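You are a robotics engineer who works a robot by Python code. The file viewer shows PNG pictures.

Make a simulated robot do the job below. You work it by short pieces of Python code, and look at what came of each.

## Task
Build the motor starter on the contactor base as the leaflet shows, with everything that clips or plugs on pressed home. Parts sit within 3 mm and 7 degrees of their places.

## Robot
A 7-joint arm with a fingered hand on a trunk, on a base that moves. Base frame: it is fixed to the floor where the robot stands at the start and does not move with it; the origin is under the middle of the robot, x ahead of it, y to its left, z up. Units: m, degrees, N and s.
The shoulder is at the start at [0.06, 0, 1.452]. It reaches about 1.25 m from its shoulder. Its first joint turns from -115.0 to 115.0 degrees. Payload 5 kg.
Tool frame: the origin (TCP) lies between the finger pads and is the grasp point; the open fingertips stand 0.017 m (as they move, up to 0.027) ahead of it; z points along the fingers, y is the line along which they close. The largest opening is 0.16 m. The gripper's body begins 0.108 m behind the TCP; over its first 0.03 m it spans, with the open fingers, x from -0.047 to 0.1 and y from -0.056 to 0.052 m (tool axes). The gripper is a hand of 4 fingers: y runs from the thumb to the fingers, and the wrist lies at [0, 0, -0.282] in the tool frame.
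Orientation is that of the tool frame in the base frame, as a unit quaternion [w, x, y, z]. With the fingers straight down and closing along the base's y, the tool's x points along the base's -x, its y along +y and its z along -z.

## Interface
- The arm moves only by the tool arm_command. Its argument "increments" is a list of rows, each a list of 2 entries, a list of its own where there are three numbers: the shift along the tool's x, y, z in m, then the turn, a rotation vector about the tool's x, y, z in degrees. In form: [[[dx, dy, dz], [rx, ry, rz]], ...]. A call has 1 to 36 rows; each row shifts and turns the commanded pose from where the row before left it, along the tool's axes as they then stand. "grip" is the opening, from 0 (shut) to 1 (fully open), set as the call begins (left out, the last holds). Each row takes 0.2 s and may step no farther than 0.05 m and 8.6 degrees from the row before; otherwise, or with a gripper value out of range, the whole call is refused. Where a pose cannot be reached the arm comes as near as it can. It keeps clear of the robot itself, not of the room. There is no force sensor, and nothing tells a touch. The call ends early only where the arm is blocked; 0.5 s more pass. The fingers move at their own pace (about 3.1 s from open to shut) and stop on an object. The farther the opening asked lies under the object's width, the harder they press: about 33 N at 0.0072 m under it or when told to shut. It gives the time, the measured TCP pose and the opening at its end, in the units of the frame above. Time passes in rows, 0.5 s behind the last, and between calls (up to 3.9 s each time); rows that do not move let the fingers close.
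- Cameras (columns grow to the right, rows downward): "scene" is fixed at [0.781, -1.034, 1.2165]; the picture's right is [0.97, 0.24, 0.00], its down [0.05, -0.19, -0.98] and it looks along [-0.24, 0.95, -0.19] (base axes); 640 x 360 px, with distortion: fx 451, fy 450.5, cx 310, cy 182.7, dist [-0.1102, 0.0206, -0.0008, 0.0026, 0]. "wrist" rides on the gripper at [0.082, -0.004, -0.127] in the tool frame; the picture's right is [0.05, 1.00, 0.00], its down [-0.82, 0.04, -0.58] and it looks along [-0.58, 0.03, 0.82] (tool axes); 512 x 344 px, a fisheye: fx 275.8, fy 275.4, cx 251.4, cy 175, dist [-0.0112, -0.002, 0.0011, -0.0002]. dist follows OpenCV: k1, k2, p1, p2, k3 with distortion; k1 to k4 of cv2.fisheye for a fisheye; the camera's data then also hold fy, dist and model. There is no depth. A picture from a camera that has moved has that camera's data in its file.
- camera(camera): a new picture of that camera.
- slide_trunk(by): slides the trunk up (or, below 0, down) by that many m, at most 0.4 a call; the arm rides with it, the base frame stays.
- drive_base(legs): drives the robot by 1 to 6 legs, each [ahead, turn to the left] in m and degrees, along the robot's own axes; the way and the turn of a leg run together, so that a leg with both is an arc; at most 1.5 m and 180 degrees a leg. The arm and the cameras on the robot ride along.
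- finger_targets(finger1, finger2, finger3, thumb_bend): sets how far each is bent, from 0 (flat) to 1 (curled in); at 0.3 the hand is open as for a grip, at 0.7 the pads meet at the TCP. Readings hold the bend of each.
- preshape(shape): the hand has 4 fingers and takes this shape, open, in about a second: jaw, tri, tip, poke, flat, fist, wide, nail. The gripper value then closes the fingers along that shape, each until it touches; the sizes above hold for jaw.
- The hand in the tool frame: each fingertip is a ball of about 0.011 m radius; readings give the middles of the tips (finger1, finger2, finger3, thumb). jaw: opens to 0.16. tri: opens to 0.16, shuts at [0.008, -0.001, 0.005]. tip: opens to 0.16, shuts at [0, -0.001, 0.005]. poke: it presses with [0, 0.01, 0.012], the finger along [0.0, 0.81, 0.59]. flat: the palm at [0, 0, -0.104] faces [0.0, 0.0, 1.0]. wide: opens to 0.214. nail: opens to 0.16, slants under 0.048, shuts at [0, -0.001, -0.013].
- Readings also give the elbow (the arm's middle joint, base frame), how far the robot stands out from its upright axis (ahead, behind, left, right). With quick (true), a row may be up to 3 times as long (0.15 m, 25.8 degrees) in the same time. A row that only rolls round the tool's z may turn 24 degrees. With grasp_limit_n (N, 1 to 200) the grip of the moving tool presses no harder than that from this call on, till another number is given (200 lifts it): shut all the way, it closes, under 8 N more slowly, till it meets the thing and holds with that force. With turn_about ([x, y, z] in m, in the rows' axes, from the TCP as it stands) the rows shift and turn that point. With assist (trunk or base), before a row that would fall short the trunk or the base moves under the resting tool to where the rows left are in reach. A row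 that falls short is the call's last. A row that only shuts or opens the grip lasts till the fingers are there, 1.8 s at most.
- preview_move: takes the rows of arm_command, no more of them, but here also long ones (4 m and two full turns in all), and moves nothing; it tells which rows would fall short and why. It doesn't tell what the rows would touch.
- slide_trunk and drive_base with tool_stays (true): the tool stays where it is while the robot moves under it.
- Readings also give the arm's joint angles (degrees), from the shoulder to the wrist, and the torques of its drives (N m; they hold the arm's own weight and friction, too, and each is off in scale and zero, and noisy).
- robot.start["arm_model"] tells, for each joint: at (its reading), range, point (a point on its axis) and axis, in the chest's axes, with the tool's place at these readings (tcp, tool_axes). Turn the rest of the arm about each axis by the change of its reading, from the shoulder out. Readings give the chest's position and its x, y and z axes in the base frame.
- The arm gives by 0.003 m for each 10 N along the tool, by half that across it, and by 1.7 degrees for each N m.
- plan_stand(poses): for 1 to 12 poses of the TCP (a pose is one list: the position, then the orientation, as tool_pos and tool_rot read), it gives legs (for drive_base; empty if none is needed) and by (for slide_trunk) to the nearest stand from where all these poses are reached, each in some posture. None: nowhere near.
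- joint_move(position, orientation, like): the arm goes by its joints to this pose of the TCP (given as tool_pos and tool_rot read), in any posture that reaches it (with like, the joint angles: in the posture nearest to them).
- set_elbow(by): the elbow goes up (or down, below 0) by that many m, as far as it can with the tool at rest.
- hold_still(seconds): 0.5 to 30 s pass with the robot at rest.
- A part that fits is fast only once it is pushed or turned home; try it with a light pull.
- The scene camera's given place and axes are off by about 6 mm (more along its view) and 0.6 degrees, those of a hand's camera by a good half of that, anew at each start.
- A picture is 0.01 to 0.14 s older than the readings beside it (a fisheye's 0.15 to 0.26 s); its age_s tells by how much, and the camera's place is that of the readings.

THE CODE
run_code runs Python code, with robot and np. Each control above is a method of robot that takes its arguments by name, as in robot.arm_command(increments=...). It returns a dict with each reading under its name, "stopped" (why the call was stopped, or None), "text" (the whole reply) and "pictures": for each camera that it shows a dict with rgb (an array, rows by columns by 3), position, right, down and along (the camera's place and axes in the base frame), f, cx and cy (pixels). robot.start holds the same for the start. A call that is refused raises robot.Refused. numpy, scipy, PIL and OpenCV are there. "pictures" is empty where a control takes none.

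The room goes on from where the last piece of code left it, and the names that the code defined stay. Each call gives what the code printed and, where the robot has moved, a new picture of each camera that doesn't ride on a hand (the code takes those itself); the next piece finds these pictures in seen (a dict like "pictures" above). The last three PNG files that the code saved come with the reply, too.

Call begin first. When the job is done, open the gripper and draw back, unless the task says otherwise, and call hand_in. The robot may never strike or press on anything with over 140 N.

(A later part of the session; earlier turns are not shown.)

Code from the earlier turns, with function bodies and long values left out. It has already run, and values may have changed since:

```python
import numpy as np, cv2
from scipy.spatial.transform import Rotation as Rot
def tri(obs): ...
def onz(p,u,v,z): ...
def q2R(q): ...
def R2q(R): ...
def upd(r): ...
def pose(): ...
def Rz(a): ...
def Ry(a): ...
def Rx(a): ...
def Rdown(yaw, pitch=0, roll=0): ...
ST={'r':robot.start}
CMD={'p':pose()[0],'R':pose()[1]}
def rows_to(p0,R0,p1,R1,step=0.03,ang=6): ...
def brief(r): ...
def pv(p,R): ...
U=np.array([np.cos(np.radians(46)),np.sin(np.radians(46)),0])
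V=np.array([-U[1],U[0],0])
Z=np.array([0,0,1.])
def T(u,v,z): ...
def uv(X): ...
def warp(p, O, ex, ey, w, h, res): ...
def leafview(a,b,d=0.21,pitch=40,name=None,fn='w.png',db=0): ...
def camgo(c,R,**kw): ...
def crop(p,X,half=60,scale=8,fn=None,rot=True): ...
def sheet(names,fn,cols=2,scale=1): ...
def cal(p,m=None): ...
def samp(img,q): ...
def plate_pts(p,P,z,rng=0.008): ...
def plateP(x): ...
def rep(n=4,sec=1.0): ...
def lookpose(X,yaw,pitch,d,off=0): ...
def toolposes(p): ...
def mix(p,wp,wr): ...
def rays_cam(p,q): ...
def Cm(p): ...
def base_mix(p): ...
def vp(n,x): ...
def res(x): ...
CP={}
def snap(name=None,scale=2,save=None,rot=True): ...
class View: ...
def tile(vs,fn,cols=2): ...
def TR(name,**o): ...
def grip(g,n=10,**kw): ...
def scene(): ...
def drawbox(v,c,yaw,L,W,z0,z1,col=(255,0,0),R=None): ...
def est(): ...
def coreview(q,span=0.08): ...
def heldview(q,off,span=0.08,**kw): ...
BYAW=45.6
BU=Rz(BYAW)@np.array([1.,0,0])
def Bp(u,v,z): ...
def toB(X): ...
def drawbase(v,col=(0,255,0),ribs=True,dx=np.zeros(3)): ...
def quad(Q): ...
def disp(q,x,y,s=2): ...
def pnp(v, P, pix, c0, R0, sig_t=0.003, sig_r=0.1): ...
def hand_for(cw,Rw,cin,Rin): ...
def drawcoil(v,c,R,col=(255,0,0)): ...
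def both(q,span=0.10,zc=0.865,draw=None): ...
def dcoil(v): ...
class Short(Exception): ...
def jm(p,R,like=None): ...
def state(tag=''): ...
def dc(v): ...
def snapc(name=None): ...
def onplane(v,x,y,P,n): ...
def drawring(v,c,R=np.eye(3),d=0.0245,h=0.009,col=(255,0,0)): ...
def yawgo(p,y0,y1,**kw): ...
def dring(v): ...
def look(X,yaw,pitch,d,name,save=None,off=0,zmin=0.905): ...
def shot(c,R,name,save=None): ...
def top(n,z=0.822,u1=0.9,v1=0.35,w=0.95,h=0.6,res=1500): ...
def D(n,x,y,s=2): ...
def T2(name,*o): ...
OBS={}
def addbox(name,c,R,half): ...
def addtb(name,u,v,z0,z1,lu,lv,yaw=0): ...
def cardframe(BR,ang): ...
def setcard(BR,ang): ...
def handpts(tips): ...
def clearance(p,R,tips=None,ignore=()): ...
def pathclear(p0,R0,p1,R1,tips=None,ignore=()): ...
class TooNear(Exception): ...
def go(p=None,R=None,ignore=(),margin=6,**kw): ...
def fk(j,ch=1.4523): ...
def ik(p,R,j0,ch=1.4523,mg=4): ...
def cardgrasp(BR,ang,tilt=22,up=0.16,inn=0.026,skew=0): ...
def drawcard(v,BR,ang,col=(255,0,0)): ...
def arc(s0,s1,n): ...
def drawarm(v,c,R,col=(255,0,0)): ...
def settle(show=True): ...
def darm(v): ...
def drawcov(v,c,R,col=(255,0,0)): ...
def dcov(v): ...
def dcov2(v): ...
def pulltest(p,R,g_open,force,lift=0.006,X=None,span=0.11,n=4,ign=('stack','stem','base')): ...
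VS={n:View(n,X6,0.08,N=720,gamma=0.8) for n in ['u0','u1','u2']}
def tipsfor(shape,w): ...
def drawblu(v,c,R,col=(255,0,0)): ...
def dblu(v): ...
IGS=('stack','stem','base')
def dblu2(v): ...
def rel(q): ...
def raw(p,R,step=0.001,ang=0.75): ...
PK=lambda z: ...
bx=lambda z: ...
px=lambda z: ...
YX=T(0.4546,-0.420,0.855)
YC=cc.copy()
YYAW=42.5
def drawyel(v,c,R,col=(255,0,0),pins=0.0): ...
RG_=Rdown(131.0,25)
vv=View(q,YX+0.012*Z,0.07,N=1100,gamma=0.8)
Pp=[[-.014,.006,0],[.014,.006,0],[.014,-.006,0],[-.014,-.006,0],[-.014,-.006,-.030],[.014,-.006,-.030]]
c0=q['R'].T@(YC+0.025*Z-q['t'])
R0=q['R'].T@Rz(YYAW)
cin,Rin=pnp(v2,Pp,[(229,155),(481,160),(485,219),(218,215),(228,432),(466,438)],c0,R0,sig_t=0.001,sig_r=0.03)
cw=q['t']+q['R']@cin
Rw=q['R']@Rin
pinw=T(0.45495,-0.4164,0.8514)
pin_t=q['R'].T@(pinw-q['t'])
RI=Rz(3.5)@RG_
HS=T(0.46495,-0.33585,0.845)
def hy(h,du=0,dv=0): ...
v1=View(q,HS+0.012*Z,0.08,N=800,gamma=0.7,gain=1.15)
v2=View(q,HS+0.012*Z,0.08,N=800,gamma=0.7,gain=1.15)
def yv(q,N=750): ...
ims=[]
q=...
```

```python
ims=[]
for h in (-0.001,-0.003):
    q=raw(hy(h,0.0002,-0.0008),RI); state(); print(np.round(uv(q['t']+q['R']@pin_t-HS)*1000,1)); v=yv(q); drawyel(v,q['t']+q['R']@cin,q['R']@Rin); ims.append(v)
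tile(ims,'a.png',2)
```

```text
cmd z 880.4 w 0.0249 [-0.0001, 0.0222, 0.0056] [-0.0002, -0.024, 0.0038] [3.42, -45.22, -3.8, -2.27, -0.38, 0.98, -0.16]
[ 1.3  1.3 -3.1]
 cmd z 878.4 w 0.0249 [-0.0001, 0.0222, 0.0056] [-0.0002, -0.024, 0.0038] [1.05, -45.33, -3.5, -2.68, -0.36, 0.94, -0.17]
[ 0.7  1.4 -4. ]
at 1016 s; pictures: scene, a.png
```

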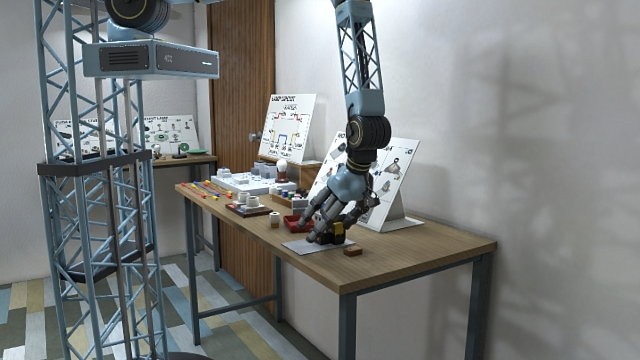

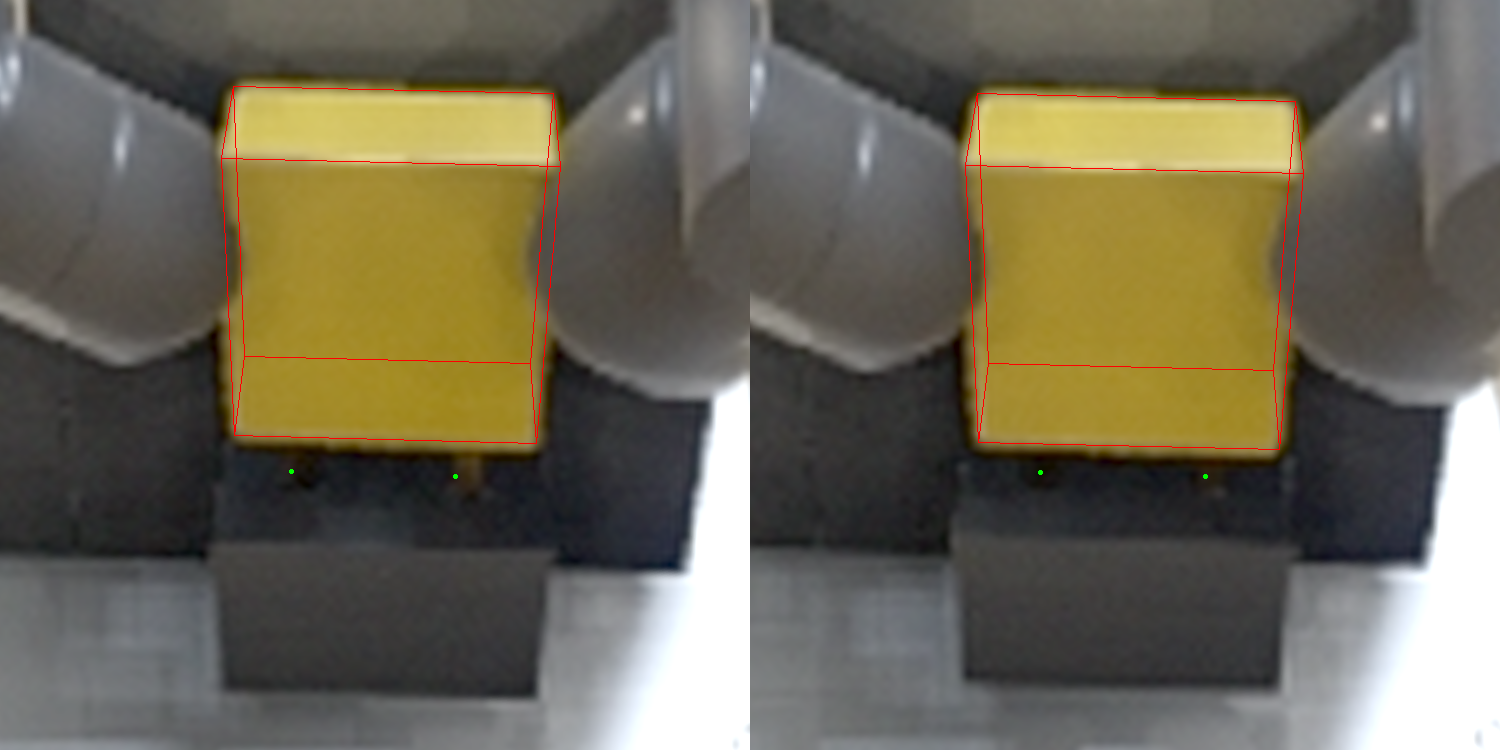

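```python
ims=[]
for h in (-0.006,-0.009,-0.011,-0.0125):
    q=raw(hy(h,0.0002,-0.0008),RI); state(); print(np.round(uv(q['t']+q['R']@pin_t-HS)*1000,1))
    if h in (-0.009,-0.0125): v=yv(q); drawyel(v,q['t']+q['R']@cin,q['R']@Rin); ims.append(v)
tile(ims,'a.png',2)
```

```text
cmd z 875.4 w 0.025 [-0.0001, 0.0222, 0.0056] [-0.0002, -0.024, 0.0038] [1.48, -45.21, -2.36, -2.11, -0.18, 0.87, -0.21]
[ 0.4  0.7 -7.5]
 cmd z 872.4 w 0.025 [-0.0001, 0.0222, 0.0056] [-0.0002, -0.024, 0.0038] [1.88, -44.82, -4.85, -2.5, -0.27, 0.89, -0.02]
[  0.2   0.9 -10.3]
 cmd z 870.4 w 0.0241 [-0.0001, 0.0222, 0.0056] [0.0005, -0.0237, 0.003] [2.45, -46.73, -3.68, -3.22, -0.17, 0.8, -0.42]
[  0.5   0.9 -11.4]
 cmd z 868.9 w 0.0241 [-0.0001, 0.0222, 0.0056] [0.0005, -0.0237, 0.003] [2.25, -41.56, -2.96, -2.89, -0.26, -0.03, -0.16]
[  0.5   0.5 -11.7]
at 1021 s; pictures: scene, a.png
```

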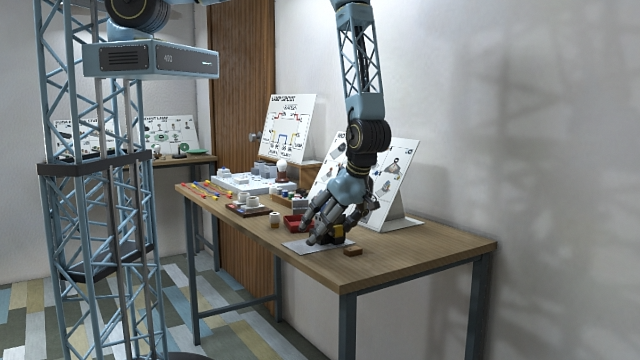

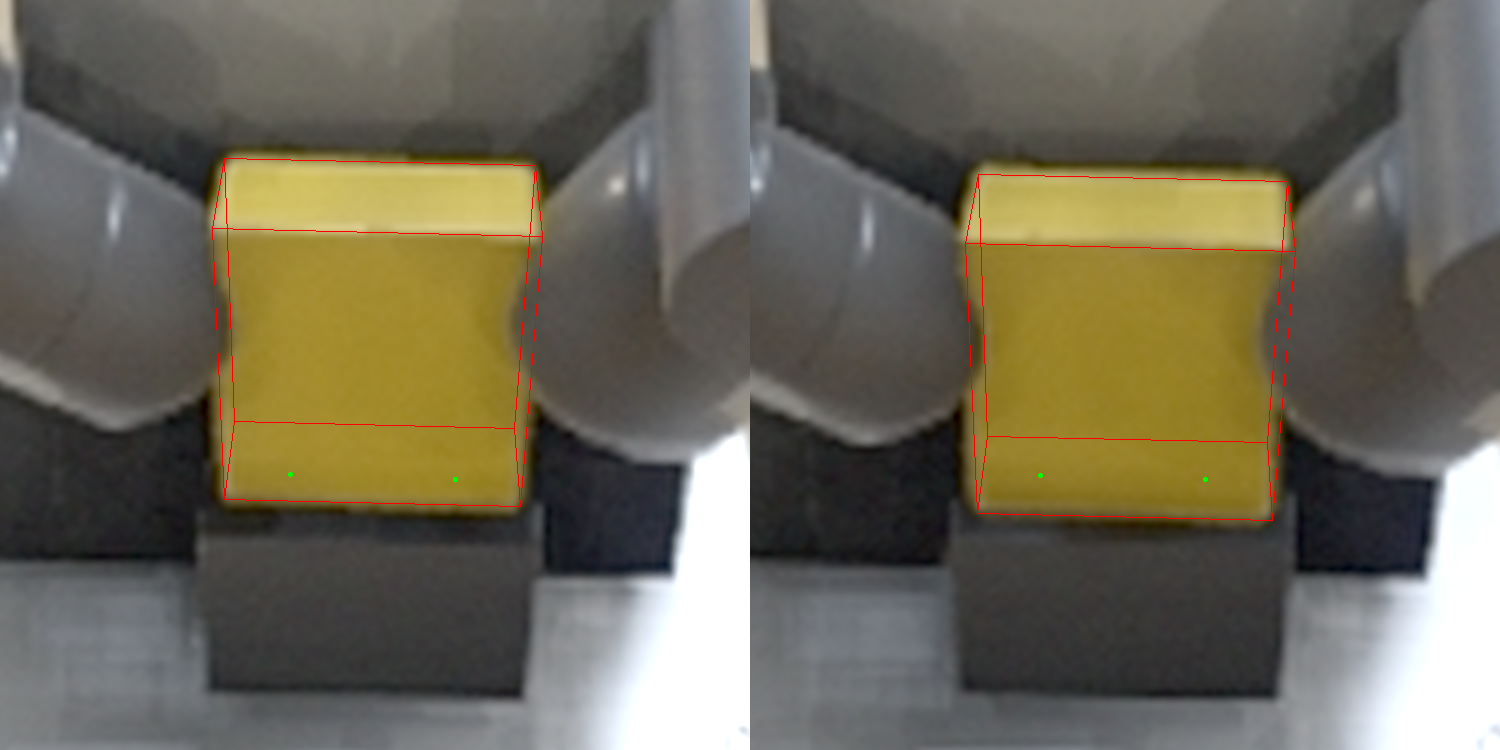

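```python
q=raw(hy(-0.011,0.0002,-0.0008),RI); grip(0.28,8); state('open')
IGY=IGS+('socket',)
go(hy(-0.008,0,-0.008),RI,step=0.003,quiet=True,ignore=IGY); go(hy(0.02,0,-0.015),RI,step=0.008,quiet=True,ignore=IGY); q=settle()
YS=T(0.46495,-0.33585,0.875)
v1=View(q,HS+0.015*Z,0.09,N=750,gamma=0.7,gain=1.1); drawyel(v1,YS,Rz(BYAW))
addtb('yellow',0.465,-0.3359,0.845,0.875,0.028,0.012,-0.4)
RP=Rdown(135.6,15); grip(0.2,6,grasp_limit_n=200); state()
ft=np.array([0,0.0265,0.006])
def hp(z,dv=0): return T(0.466,-0.3388+dv,z)-RP@ft
print(pathclear(hp(0.91),RP,hp(0.882),RP,None,('yellow',)))
tile([v1],'a.png',1)
```

```text
open cmd z 870.4 w 0.0457 [-0.0005, 0.0335, 0.0064] [0.0002, -0.0349, 0.0039] [1.39, -46.77, -4.9, -1.58, -0.45, 0.92, -0.26]
est-cmd mm [-0.   0.9 -1.2] rot [-0.02 -0.02 -0.02]
 cmd z 901.4 w 0.0309 [-0.0002, 0.0259, 0.0062] [0.0, -0.0288, 0.0039] [2.47, -44.24, -4.44, -2.02, -0.32, 0.92, -0.16]
[(1.6, 'stack'), (8.1, 'stem'), (13.8, 'base'), (26.4, 'socket')]
at 1029 s; pictures: scene, a.png
```

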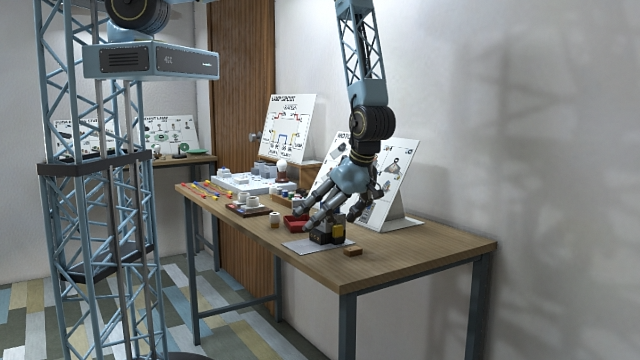

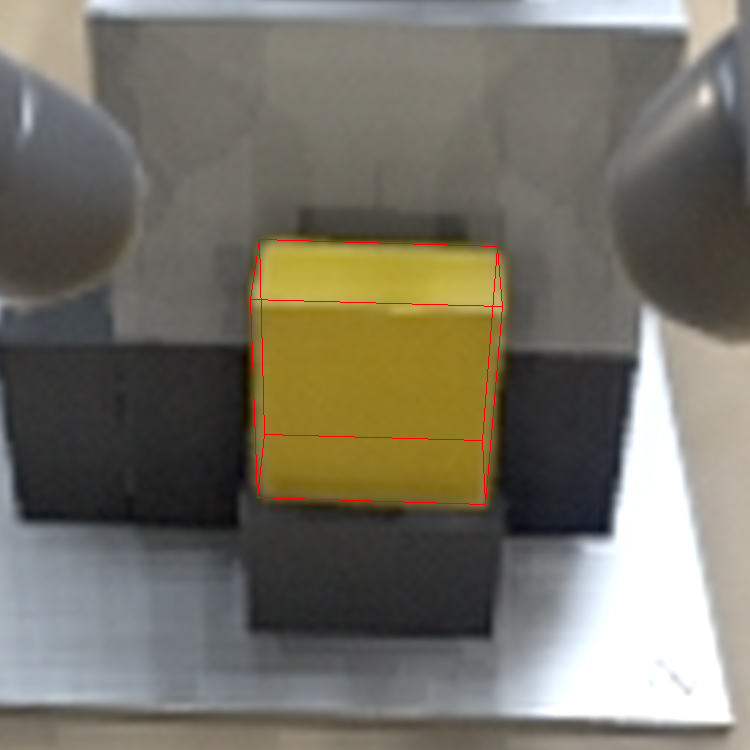

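```python
IGY=IGS+('socket','yellow')
go(hp(0.90,-0.008),RP,step=0.008,quiet=True,ignore=IGY); go(hp(0.892,-0.0005),RP,step=0.003,quiet=True,ignore=IGY); q=settle(); state()
def ftw(q): return np.round(uv(q['t']+q['R']@np.array(ST['r']['fingertips'][1]))*1000,1)
print(ftw(q)); ims=[View(q,YS,0.09,N=750,gamma=0.7,gain=1.1)]
for z in (0.888,0.885,0.882):
    q=raw(hp(z,-0.0005),RP); state(); print('   ',ftw(q))
v=View(q,YS,0.09,N=750,gamma=0.7,gain=1.1); drawyel(v,YS,Rz(BYAW)); tile(ims+[v],'a.png',2)
```

```text
est-cmd mm [ 0.5  0.9 -1.2] rot [ 0.17  0.06 -0.01]
 cmd z 897.8 w 0.0309 [-0.0002, 0.0259, 0.0062] [0.0, -0.0288, 0.0039] [1.24, -43.03, -4.32, -2.15, -0.37, 0.55, -0.12]
[ 467.1 -338.1  890.7]
 cmd z 893.8 w 0.0318 [-0.0003, 0.0259, 0.0065] [0.0, -0.0288, 0.0039] [2.17, -41.64, -4.82, -3.56, -0.26, -0.37, -0.22]
    [ 467.5 -337.7  887.4]
 cmd z 890.8 w 0.0321 [-0.0003, 0.0257, 0.0058] [0.0, -0.0288, 0.0039] [2.22, -40.53, -4.24, -2.64, -0.11, -0.49, -0.21]
    [ 466.4 -338.1  888.5]
 cmd z 887.8 w 0.0311 [0.0002, 0.0247, 0.0063] [0.0, -0.0288, 0.0039] [2.02, -35.6, -4.57, -4.4, -0.13, -1.31, -0.49]
    [ 465.8 -338.2  887.7]
at 1037 s; pictures: scene, a.png
```

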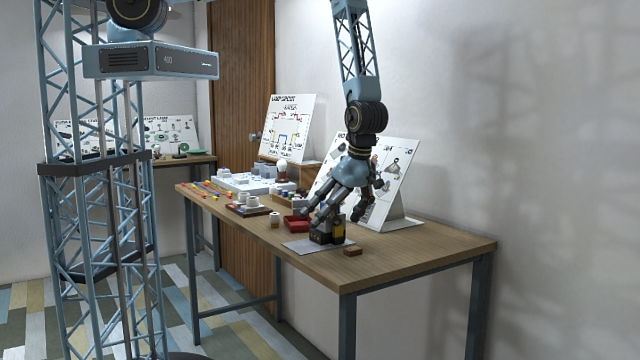

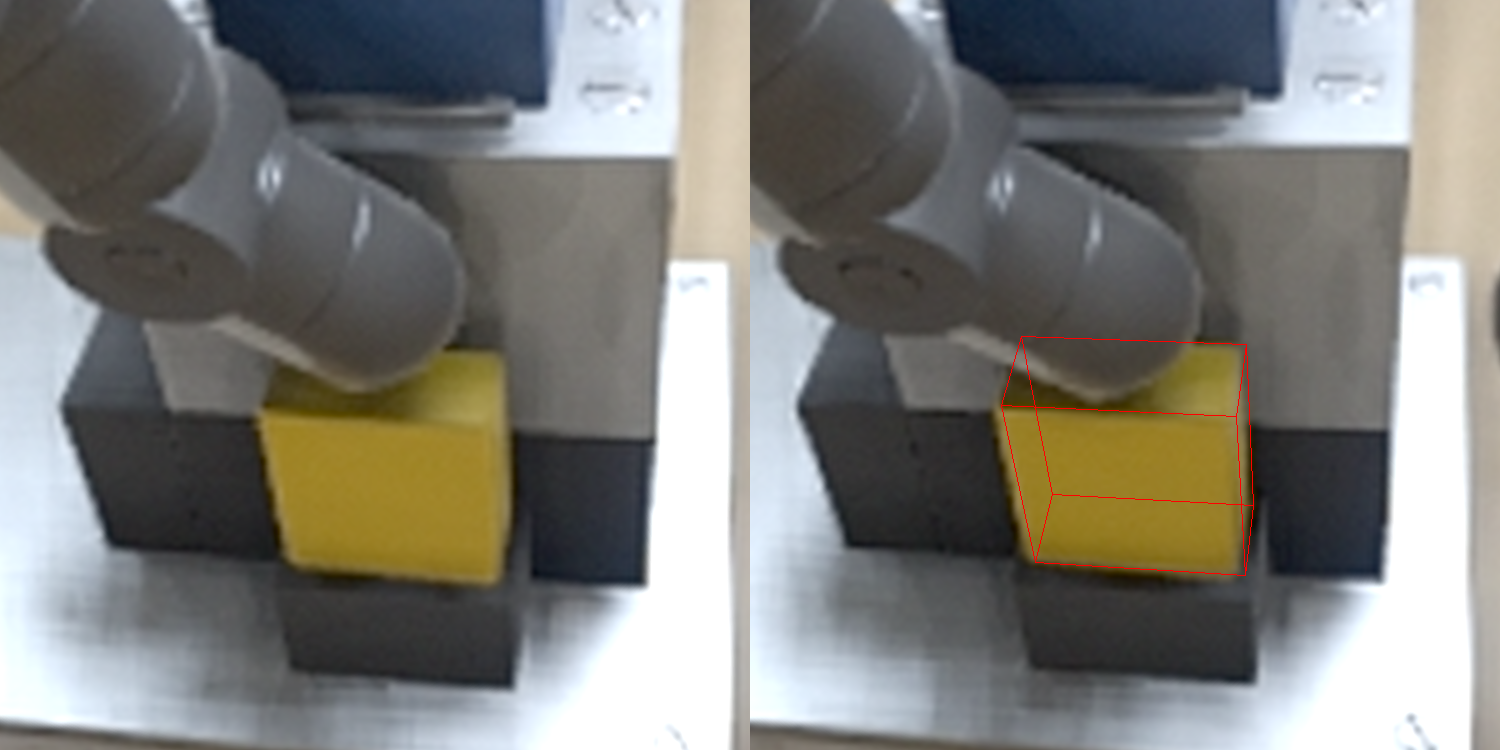

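```python
for z in (0.880,0.878,0.876):
    q=raw(hp(z,-0.0005),RP); state(); f_=ftw(q); print('   ',f_)
    if abs(f_[0]-466)>4 or abs(f_[1]+338.3)>2: break
v1=View(q,YS,0.09,N=750,gamma=0.7,gain=1.1); drawyel(v1,YS,Rz(BYAW))
raw(hp(0.891,-0.0005),RP); go(hp(0.90,-0.008),RP,step=0.004,quiet=True,ignore=IGY); grip(0.28,6); go(hy(0.02,0,-0.015),RI,step=0.008,quiet=True,ignore=IGY); q=settle()
v2=View(q,HS+0.015*Z,0.09,N=750,gamma=0.7,gain=1.1); drawyel(v2,YS,Rz(BYAW)); tile([v1,v2],'a.png',2)
```

```text
cmd z 885.8 w 0.0311 [0.0004, 0.0261, 0.0064] [0.0, -0.0288, 0.0039] [2.41, -31.2, -4.11, -2.09, -0.01, -1.84, -0.31]
    [ 465.4 -338.5  887.8]
 cmd z 883.8 w 0.0324 [0.0004, 0.0261, 0.0064] [0.0, -0.0288, 0.0039] [2.96, -29.32, -3.81, -3.2, -0.05, -2.34, -0.15]
    [ 465.7 -338.8  886.8]
 cmd z 881.8 w 0.0311 [0.0004, 0.0261, 0.0064] [0.0, -0.0288, 0.0039] [2.88, -25.75, -3.05, -2.09, -0.17, -2.71, -0.39]
    [ 466.5 -338.4  887.6]
est-cmd mm [ 0.   1.1 -0.5] rot [-0.16 -0.13 -0.14]
at 1049 s; pictures: scene, a.png
```

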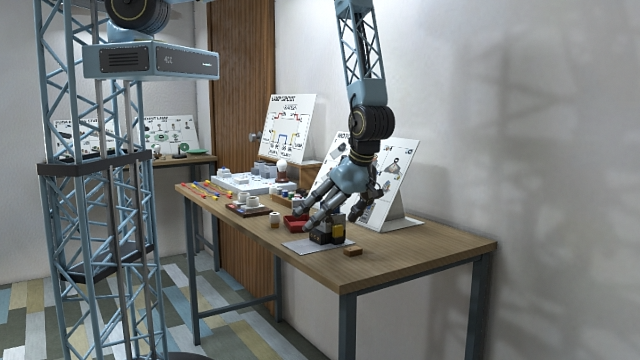

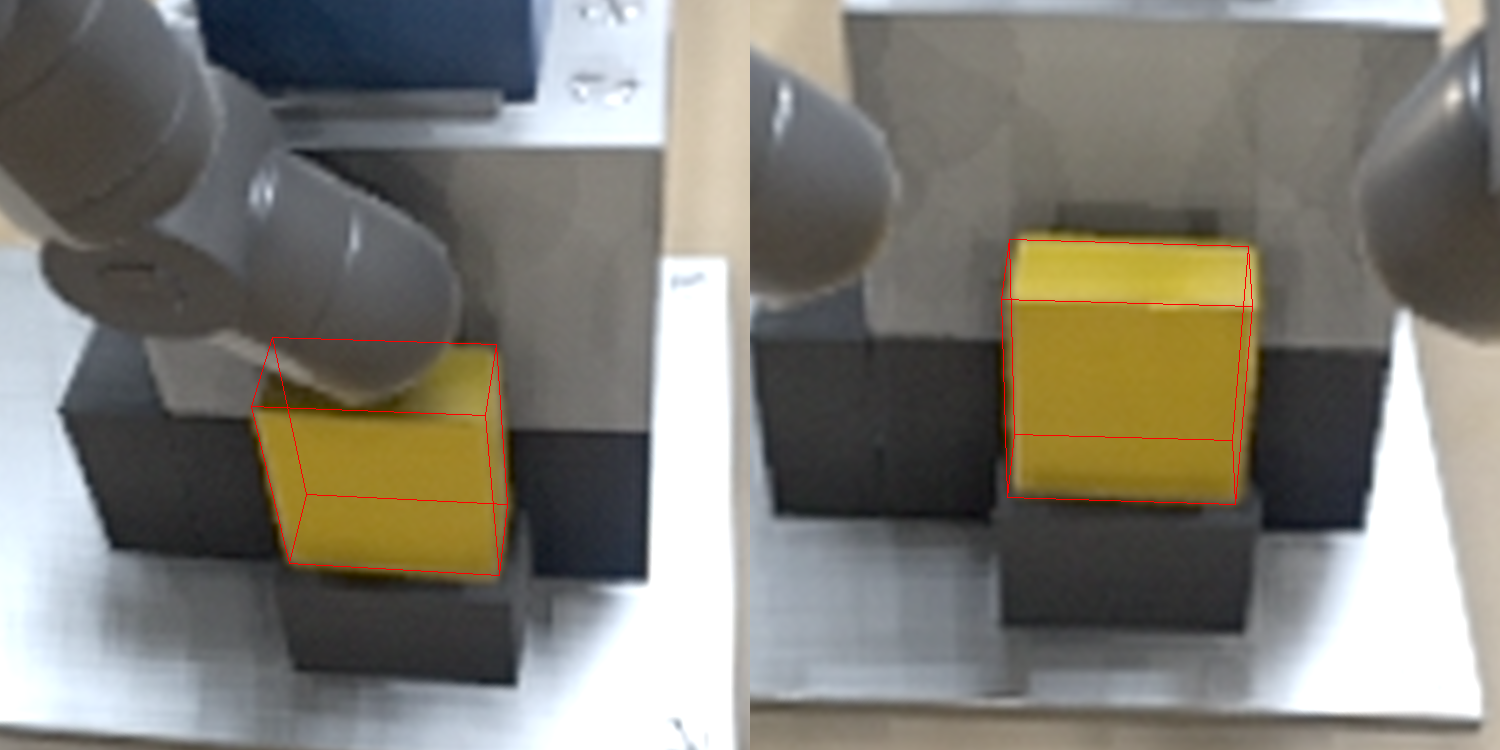

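```python
PT_=hy(-0.011,0.0002,-0.001)
go(PT_-0.008*V,RI,step=0.008,quiet=True,ignore=IGY); go(PT_,RI,step=0.003,quiet=True,ignore=IGY); q=settle()
grip(0,10,grasp_limit_n=2); upd(robot.hold_still(seconds=4)); state('shut'); q1=snap(); ims=[View(q1,HS+0.015*Z,0.08,N=520,gamma=0.7)]
for i in range(3):
    go(CMD['p']+0.0015*Z,step=0.0008,quiet=True,ignore=IGY,tol=0.02); upd(robot.hold_still(seconds=0.5)); q=snapc(); state(); print('   z',round(q['t'][2]*1000,1))
    if i>0: ims.append(View(q,HS+0.015*Z,0.08,N=520,gamma=0.7))
tile(ims,'a.png',3)
```

```text
est-cmd mm [ 0.7  0.5 -1.1] rot [-0.11 -0.08 -0.11]
shut cmd z 870.4 w 0.0247 [-0.0002, 0.0233, 0.0059] [0.0002, -0.0258, 0.0037] [2.4, -44.78, -4.29, 0.27, -0.19, 0.92, -0.17]
 cmd z 871.9 w 0.0248 [-0.0002, 0.0233, 0.0059] [0.0002, -0.0258, 0.0037] [2.5, -45.89, -3.91, -1.96, -0.38, 1.15, -0.3]
   z 870.0
 cmd z 873.4 w 0.025 [-0.0002, 0.0233, 0.0059] [-0.0004, -0.0262, 0.004] [2.39, -45.34, -3.15, -1.84, -0.35, 1.36, 0.04]
   z 871.3
 cmd z 874.9 w 0.0251 [-0.0002, 0.0233, 0.0059] [-0.0004, -0.0262, 0.004] [3.24, -46.86, -3.45, -3.12, -0.41, 0.93, -0.2]
   z 872.2
at 1062 s; pictures: scene, a.png
```

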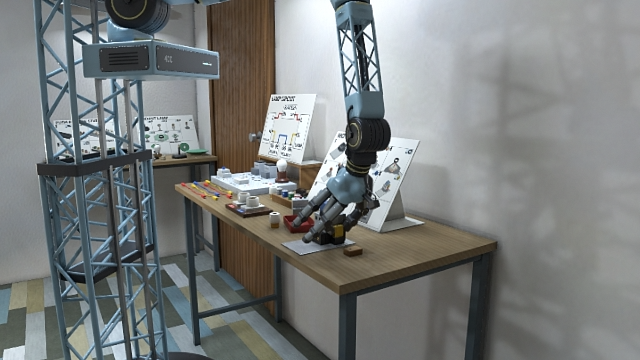

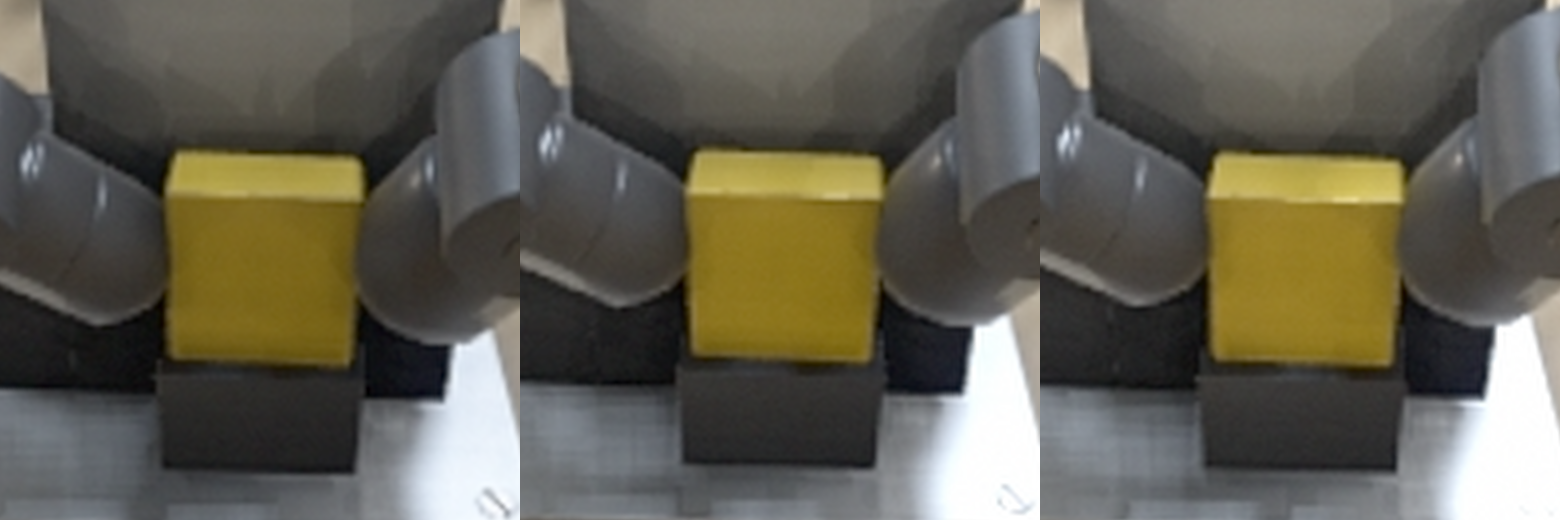

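```python
grip(0.3,8,grasp_limit_n=200); state('open')
go(CMD['p']-0.008*V,RI,step=0.003,quiet=True,ignore=IGY); go(hy(0.02,0,-0.015),RI,step=0.008,quiet=True,ignore=IGY); q=settle()
v2=View(q,HS+0.015*Z,0.09,N=750,gamma=0.7,gain=1.1); drawyel(v2,YS,Rz(BYAW)); tile([v2],'c.png',1)
go(T(0.45,-0.42,0.98),RI,quiet=True); go(T(0.42,-0.40,1.03),Rdown(135.6,0),quiet=True)
yawgo(T(0.42,-0.30,1.04),-224.4,45.6)
grip(0.9,8)
RX=T(0.542,-0.02,0.855)
go(T(0.43,-0.05,1.04),Rdown(46,0),quiet=True)
look(RX,46,5,0.26,'r0',zmin=0.96); snap('r0',save='a.png')
```

```text
open cmd z 874.9 w 0.0473 [0.0002, 0.0342, 0.0059] [-0.0003, -0.0366, 0.0037] [1.93, -45.36, -2.53, -1.88, -0.34, 0.73, -0.11]
est-cmd mm [-0.2  1.3 -1. ] rot [-0.08 -0.04 -0.12]
t 1078.7 uvz [ 0.42   -0.2981  1.0389] err mm [ 0.   1.9 -1.1] rot err [ 0.02 -0.26  0.05] w 0.0475 stop None
[-4.5, 45.4, 8.3, 131.4, -60.1, 6.7, -65.5]
r0 [ 0.442  -0.016   0.9629] [-64.3, 57.0, -13.6, 137.0, -31.1, -20.9, -48.6]
at 1086 s; pictures: scene, c.png, a.png
```

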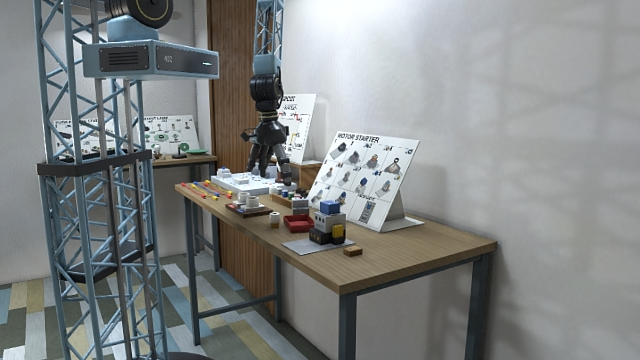

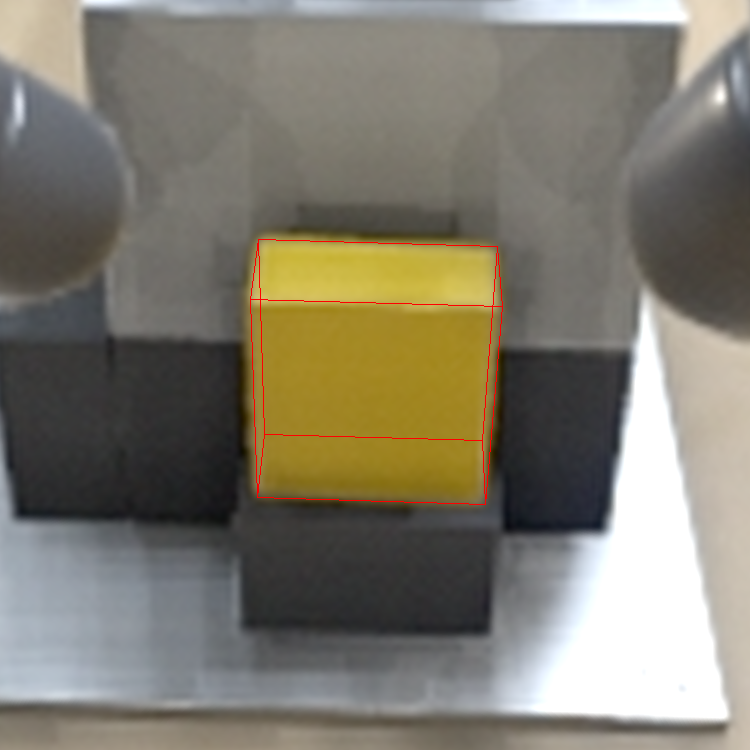

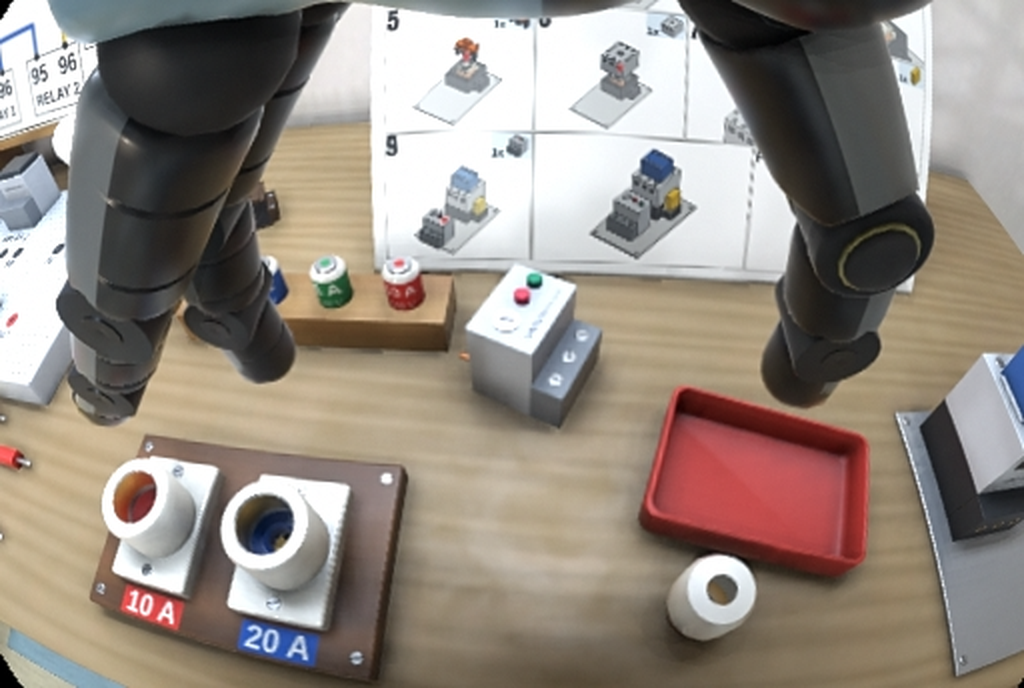

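```python
look(RX,46,0,0.2,'r1',zmin=0.945,off=15)
go(T(0.45,-0.06,1.0),Rdown(46,0),quiet=True)
for nm,yaw,pt,d in (('r2',105,5,0.24),):
    tp,R=lookpose(RX,yaw,pt,d); print(np.round(uv(tp),3),pathclear(CMD['p'],CMD['R'],tp+0.02*Z,R)); 
    look(RX,yaw,pt,d,nm,zmin=0.95)
go(T(0.45,-0.03,1.0),Rdown(46,0),quiet=True)
tp,R=lookpose(RX,-10,5,0.27); print(np.round(uv(tp),3),pathclear(CMD['p'],CMD['R'],tp+0.02*Z,R))
look(RX,-10,5,0.27,'r3',zmin=0.96)
for k in ('r0','r1','r2','r3'): VS[k]=View(CP[k],RX,0.12,N=700,gamma=0.9)
tile([VS[k] for k in ('r0','r1','r2','r3')],'a.png',2)
```

```text
r1 [ 0.5435 -0.016   0.9456] [-48.1, 57.7, 1.5, 120.5, -40.6, 2.1, -46.6]
[ 0.506 -0.071  0.919] [(59.4, 'relay'), (68.5, 'cap1'), (81.7, 'card'), (84.3, 'fuse1')]
r2 [ 0.4911 -0.097   0.9538] [-53.6, 58.6, -17.6, 128.7, -66.5, -21.3, -84.9]
[0.5   0.05  0.942] [(69.8, 'rack'), (72.7, 'card'), (88.9, 'relay'), (92.4, 'fuse1')]
r3 [0.4894 0.0651 0.9629] [-68.4, 55.4, -5.8, 127.8, 0.3, -4.0, -15.2]
at 1097 s; pictures: scene, a.png
```

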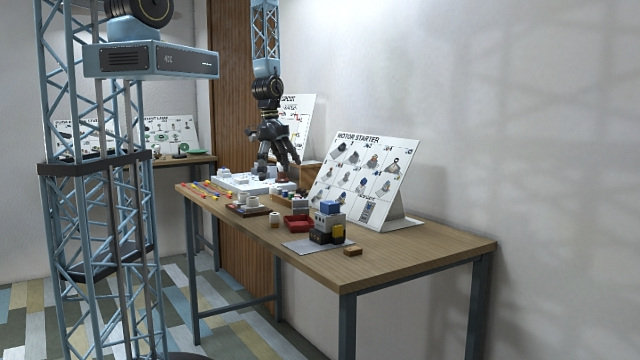

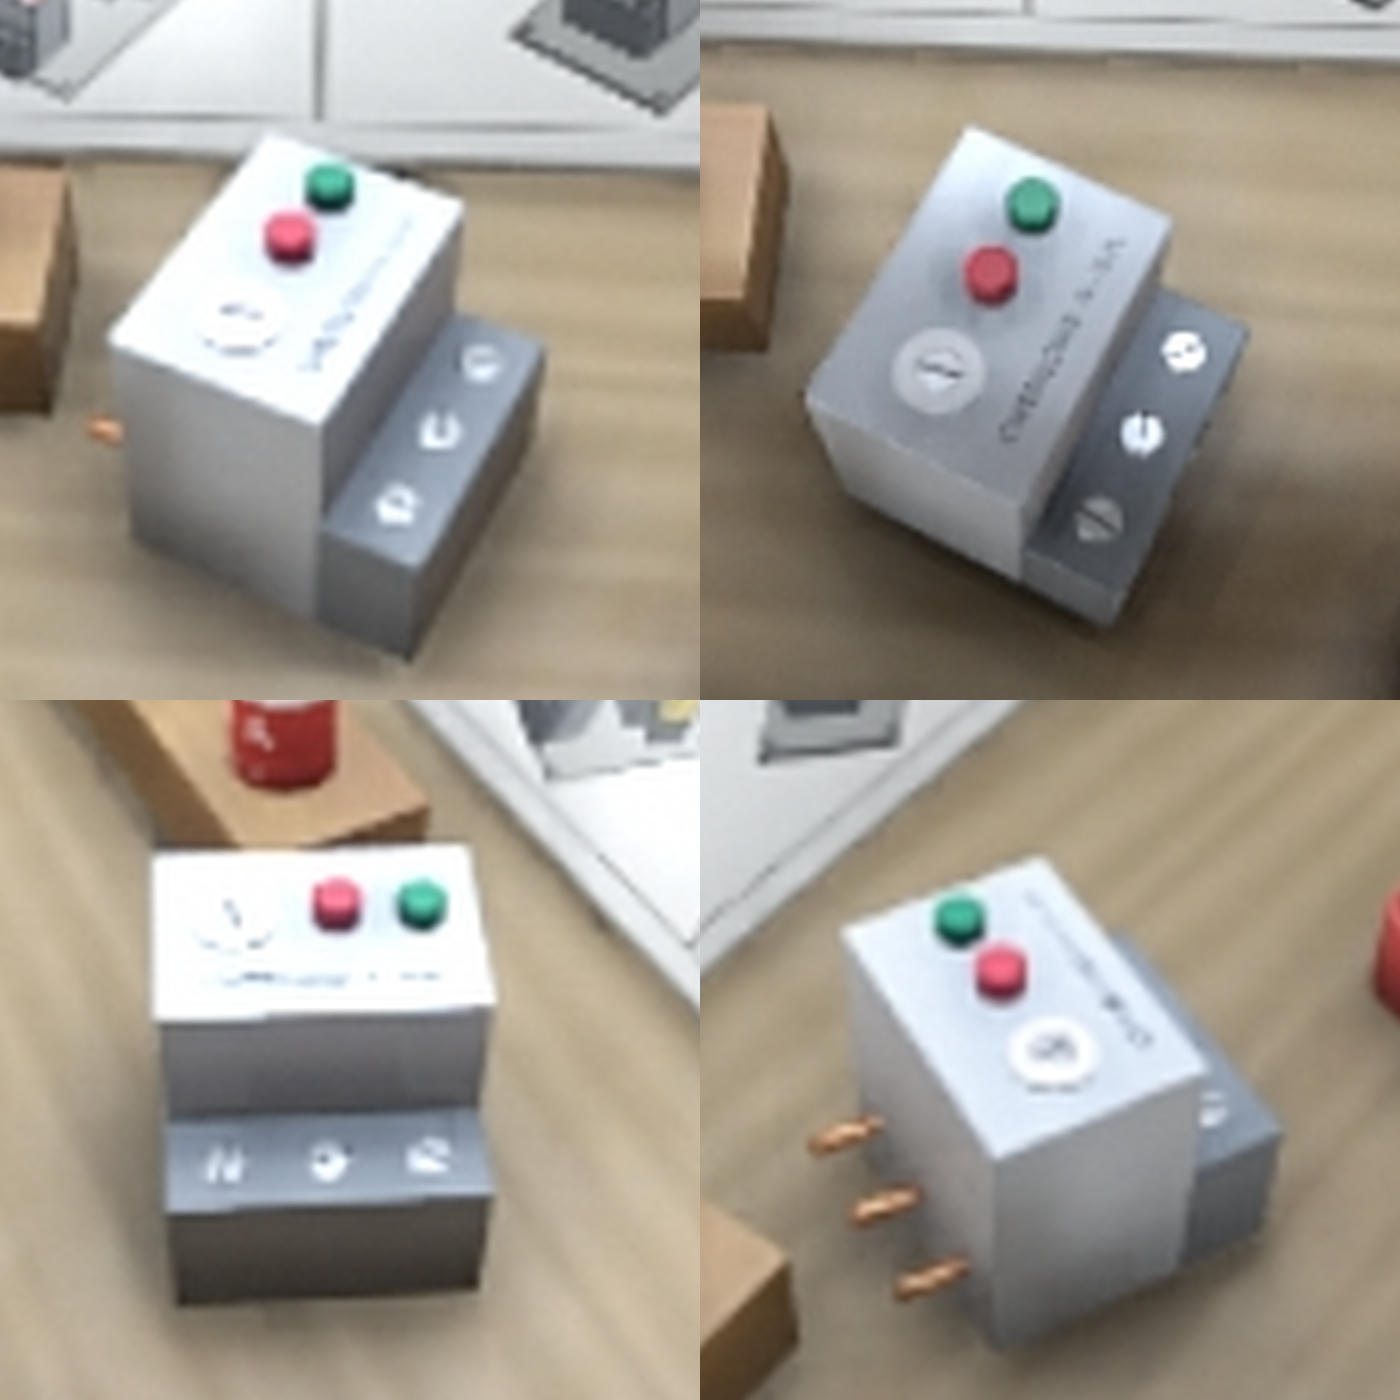

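```python
FL=TR('top front(pin) left',r0=(108,337),r1=(804,394),r2=(152,857),r3=(997,1159))
FR=TR('top front right',r0=(269,135),r1=(970,125),r2=(469,845),r3=(841,932))
BR=TR('top back right',r0=(464,203),r1=(1172,218),r2=(495,1003),r3=(1042,856))
BL=TR('top back left',r0=(321,424),r1=(1022,507),r2=(156,1021),r3=(1204,1070))
SL=TR('step left',r0=(415,567),r1=(1118,597),r2=(168,1211),r3=(1283,1132))
SR=TR('step right',r0=(546,347),r1=(1251,328),r2=(493,1192))
SB=TR('step bottom left',r0=(409,660),r2=(179,1304),r3=(1262,1226))
TR('red',r0=(290,233),r1=(991,272),r2=(338,898),r3=(1001,966)); TR('green',r0=(329,183),r1=(1032,203),r2=(422,898),r3=(960,915))
ptip=TR('pin tip left',r0=(89,428),r3=(895,1290))
RC=(FL+FR+BR+BL)/4; d=(FL-FR+BL-BR)/2; RYAW=np.degrees(np.arctan2(d[1],d[0]))-90
print(uv(RC),RYAW,np.linalg.norm(d),np.linalg.norm((FL+FR-BL-BR)/2))
Rr=Rz(RYAW)
for nm,X in (('FL',FL),('FR',FR),('BR',BR),('BL',BL),('SL',SL),('SR',SR),('SB',SB),('pin',ptip)): print(nm,np.round(Rr.T@(X-RC)*1000,1))
for px_ in ((895,1290),(851,1215),(809,1146),(966,1268),(921,1194),(880,1122)):
    X=onplane(VS['r3'],px_[0]%700,px_[1]%700,np.array([0,0,ptip[2]]),Z); print(np.round(Rr.T@(X-RC)*1000,1))
```

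```text
top front(pin) left [524.7  17.7 876.7] [0.3 0.5 0.8 0.7]
top front right [573.6  -4.9 876. ] [0.7 0.6 0.4 0.6]
top back right [557.2 -38.5 877. ] [0.7 0.3 0.1 0.7]
top back left [509.3 -15.9 876. ] [0.2 0.7 0.6 1.2]
step left [501.5 -32.  850.1] [0.7 0.7 0.2 0.7]
step right [549.1 -54.8 850.4] [0.7 0.6 0.5]
step bottom left [501.9 -32.2 821.8] [0.7 0.1 0.7]
red [544.6 -10.  881.4] [0.8 0.4 0.1 1. ]
green [557.2 -15.9 880.6] [0.7 0.5 0.1 0.9]
pin tip left [539.7  25.5 836. ] [1.5 1.5]
[ 0.5412 -0.0104  0.8764] -249.02956807687048 0.05337963402358368 0.03720186598878777
FL [18.5 26.8  0.3]
FR [ 18.7 -27.   -0.4]
BR [-18.7 -26.4   0.6]
BL [-18.5  26.6  -0.4]
SL [-36.4  26.9 -26.3]
SR [-36.9 -25.9 -26. ]
SB [-36.3  26.4 -54.6]
pin [ 31.9  16.6 -40.4]
[ 31.6  14.9 -40.4]
[ 31.5  -2.3 -40.4]
[ 31.7 -19.3 -40.4]
[ 19.3  16.6 -40.4]
[ 19.   -0.6 -40.4]
[ 18.3 -18.3 -40.4]
at 1097 s; pictures: none, as the robot has not moved
```

```python
RYAW=111.0; Rr=Rz(RYAW); RC[2]=0.8763
def drawrel(v,c,R,col=(255,0,0)):
    drawbox(v,c,0,0.0372,0.0536,-0.0543,0,col,R=R); drawbox(v,c+R@np.array([-0.0276,0,0]),0,0.018,0.0536,-0.0543,-0.026,col,R=R)
    v.dot(np.array([c+R@np.array([0.0316,a*0.017,-0.0393]) for a in (-1,0,1)]),col)
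RR=Rdown(RYAW)
PR=RC+Rr@np.array([-0.004,0,-0.013])-RR@np.array([0,-0.001,0.005])
shut=[[0.03,0.095,0.007],[0,0.036,0.006],[-0.03,0.095,0.007],[0,-0.038,0.004]]
for tp_ in (tipsfor('tip',0.074),shut): print(pathclear(PR+0.1*Z,RR,PR,RR,tp_,('relay',)))
RFIN=T(0.3981,-0.2972,0.8798); RRF=Rdown(45.6)
PF=RFIN+Rz(45.6)@np.array([-0.004,0,-0.013])-RRF@np.array([0,-0.001,0.005]); print(uv(PF))
for tp_ in (tipsfor('tip',0.074),shut): print(pathclear(PF-0.025*U,RRF,PF,RRF,tp_,()))
go(T(0.47,-0.01,1.0),Rdown(46,0),quiet=True); pv(PR+0.08*Z,RR)
for k in ('r0','r1','r2','r3'): VS[k]=View(CP[k],RX,0.12,N=500,gamma=0.9); drawrel(VS[k],RC,Rr)
tile([VS[k] for k in ('r0','r1','r2','r3')],'a.png',2)
```

```text
[(-2.1, 'fuse1'), (29.8, 'table'), (36.8, 'fuseboard'), (40.0, 'card')]
[(11.9, 'fuse1'), (14.8, 'fuseboard'), (28.8, 'table'), (45.6, 'card')]
[ 0.3941 -0.2962  0.8718]
[(18.0, 'base'), (29.8, 'plate'), (30.3, 'stack'), (30.3, 'tray')]
[(9.6, 'tray'), (12.1, 'base'), (26.4, 'stack'), (29.8, 'plate')]
every row is in reach
fingertips at the last pose, as now bent (base frame): [[0.279, 0.307, 0.96], [0.306, 0.35, 0.941], [0.255, 0.362, 0.962], [0.462, 0.409, 0.943]]
at 1099 s; pictures: scene, a.png
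```

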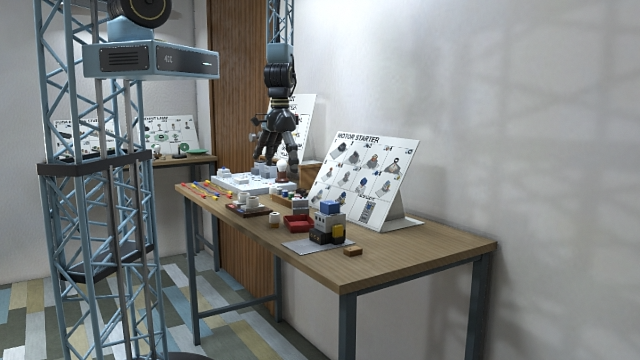

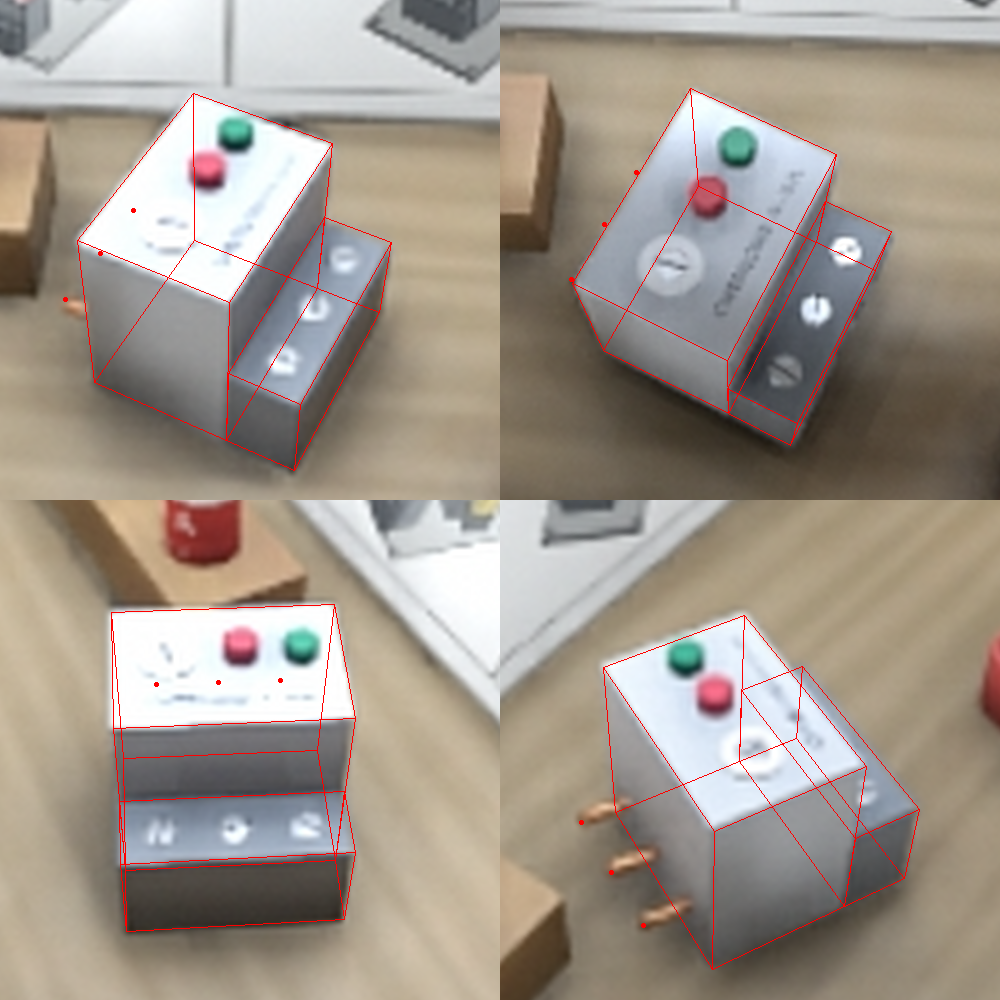

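```python
FX=T(0.42,0.09,0.85)
for k in ('r0','r1','r2','r3'): VS[k]=View(CP[k],FX,0.16,N=600,gamma=1.1)
tile([VS[k] for k in ('r0','r1','r2','r3')],'a.png',2)
```

```text
at 1099 s; pictures: a.png
```

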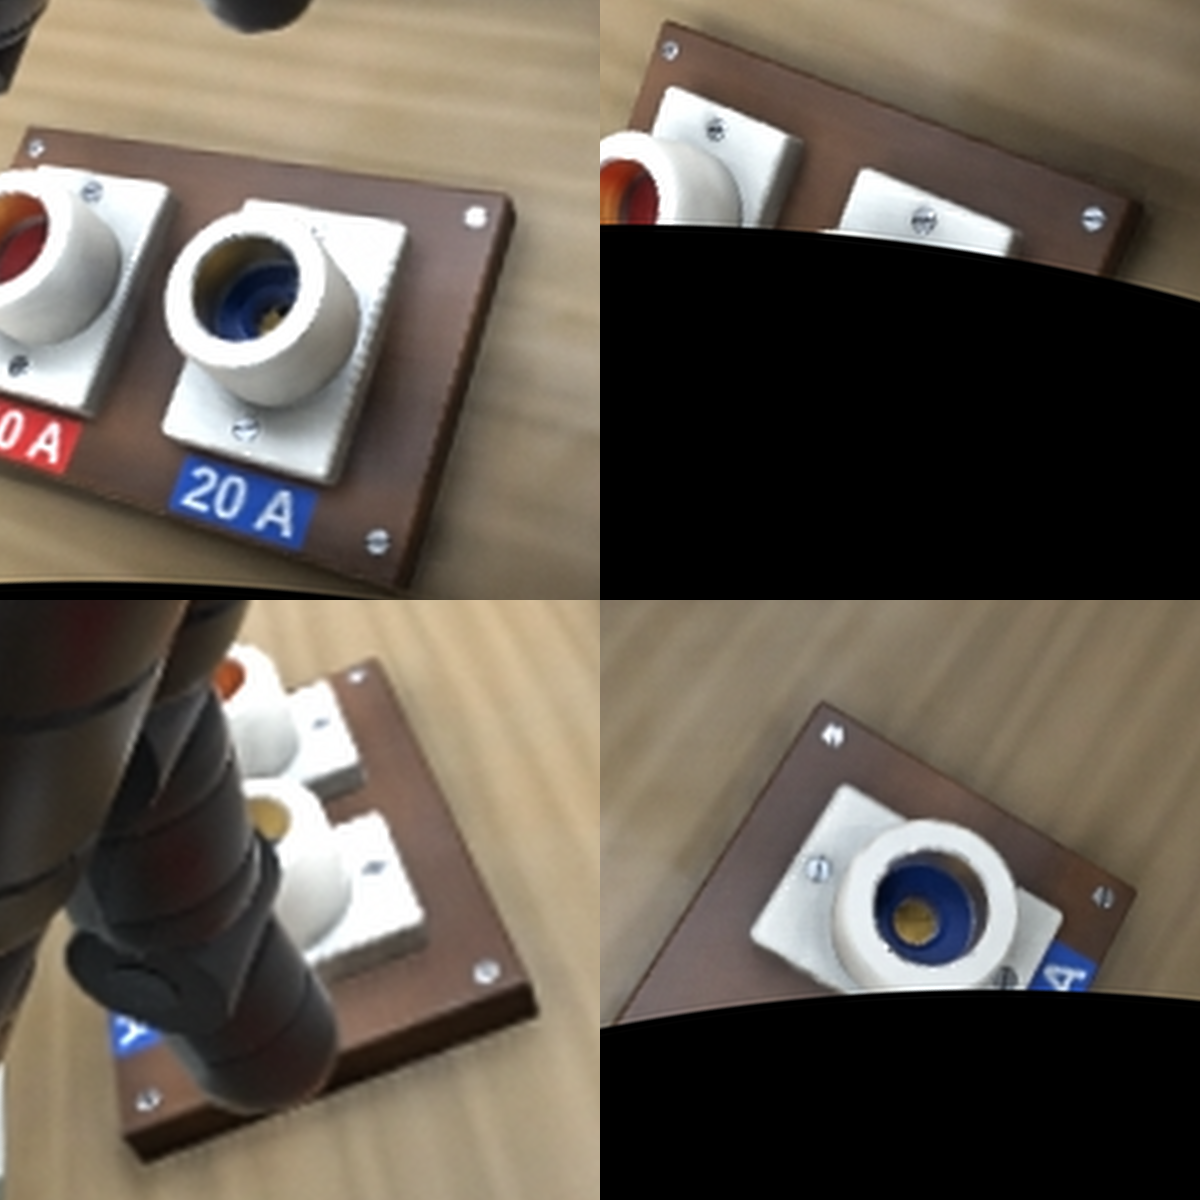

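```python
cy=TR('cyl top centre',r0=(245,288),r3=(933,906)); bc=TR('block corner',r0=(405,222),r1=(1016,229),r2=(421,914),r3=(843,786)); TR('board corner',r0=(507,194),r1=(1135,197),r2=(530,982),r3=(823,703))
e=onplane(VS['r0'],325,288,cy,Z); print('radius',np.linalg.norm(e-cy))
u_=uv(cy); addtb('fuse1',u_[0],u_[1],0.82,cy[2]+0.002,0.046,0.046,65); addtb('fuse1b',0.41,0.095,0.82,bc[2]+0.002,0.08,0.06,0)
print(ST['r']['fingertips'])
for tp_ in (tipsfor('tip',0.074),shut): print(pathclear(PR+0.1*Z,RR,PR,RR,tp_,('relay',)))
```

```text
cyl top centre [413.   93.3 874.6] [0.7 0.7]
block corner [448.6  69.3 847.1] [0.3 1.1 0.9 0.4]
board corner [467.1  47.1 834.2] [0.9 0.6 0.2 0.2]
radius 0.02024609037439555
[[0.0299, 0.1223, -0.0128], [0.0, 0.0818, 0.0063], [-0.0308, 0.1254, -0.0147], [0.0004, -0.0849, 0.0041]]
[(3.2, 'fuse1'), (23.7, 'fuse1b'), (29.8, 'table'), (36.8, 'fuseboard')]
[(12.0, 'fuse1b'), (14.8, 'fuseboard'), (28.8, 'table'), (30.5, 'fuse1')]
at 1099 s; pictures: none, as the robot has not moved
```

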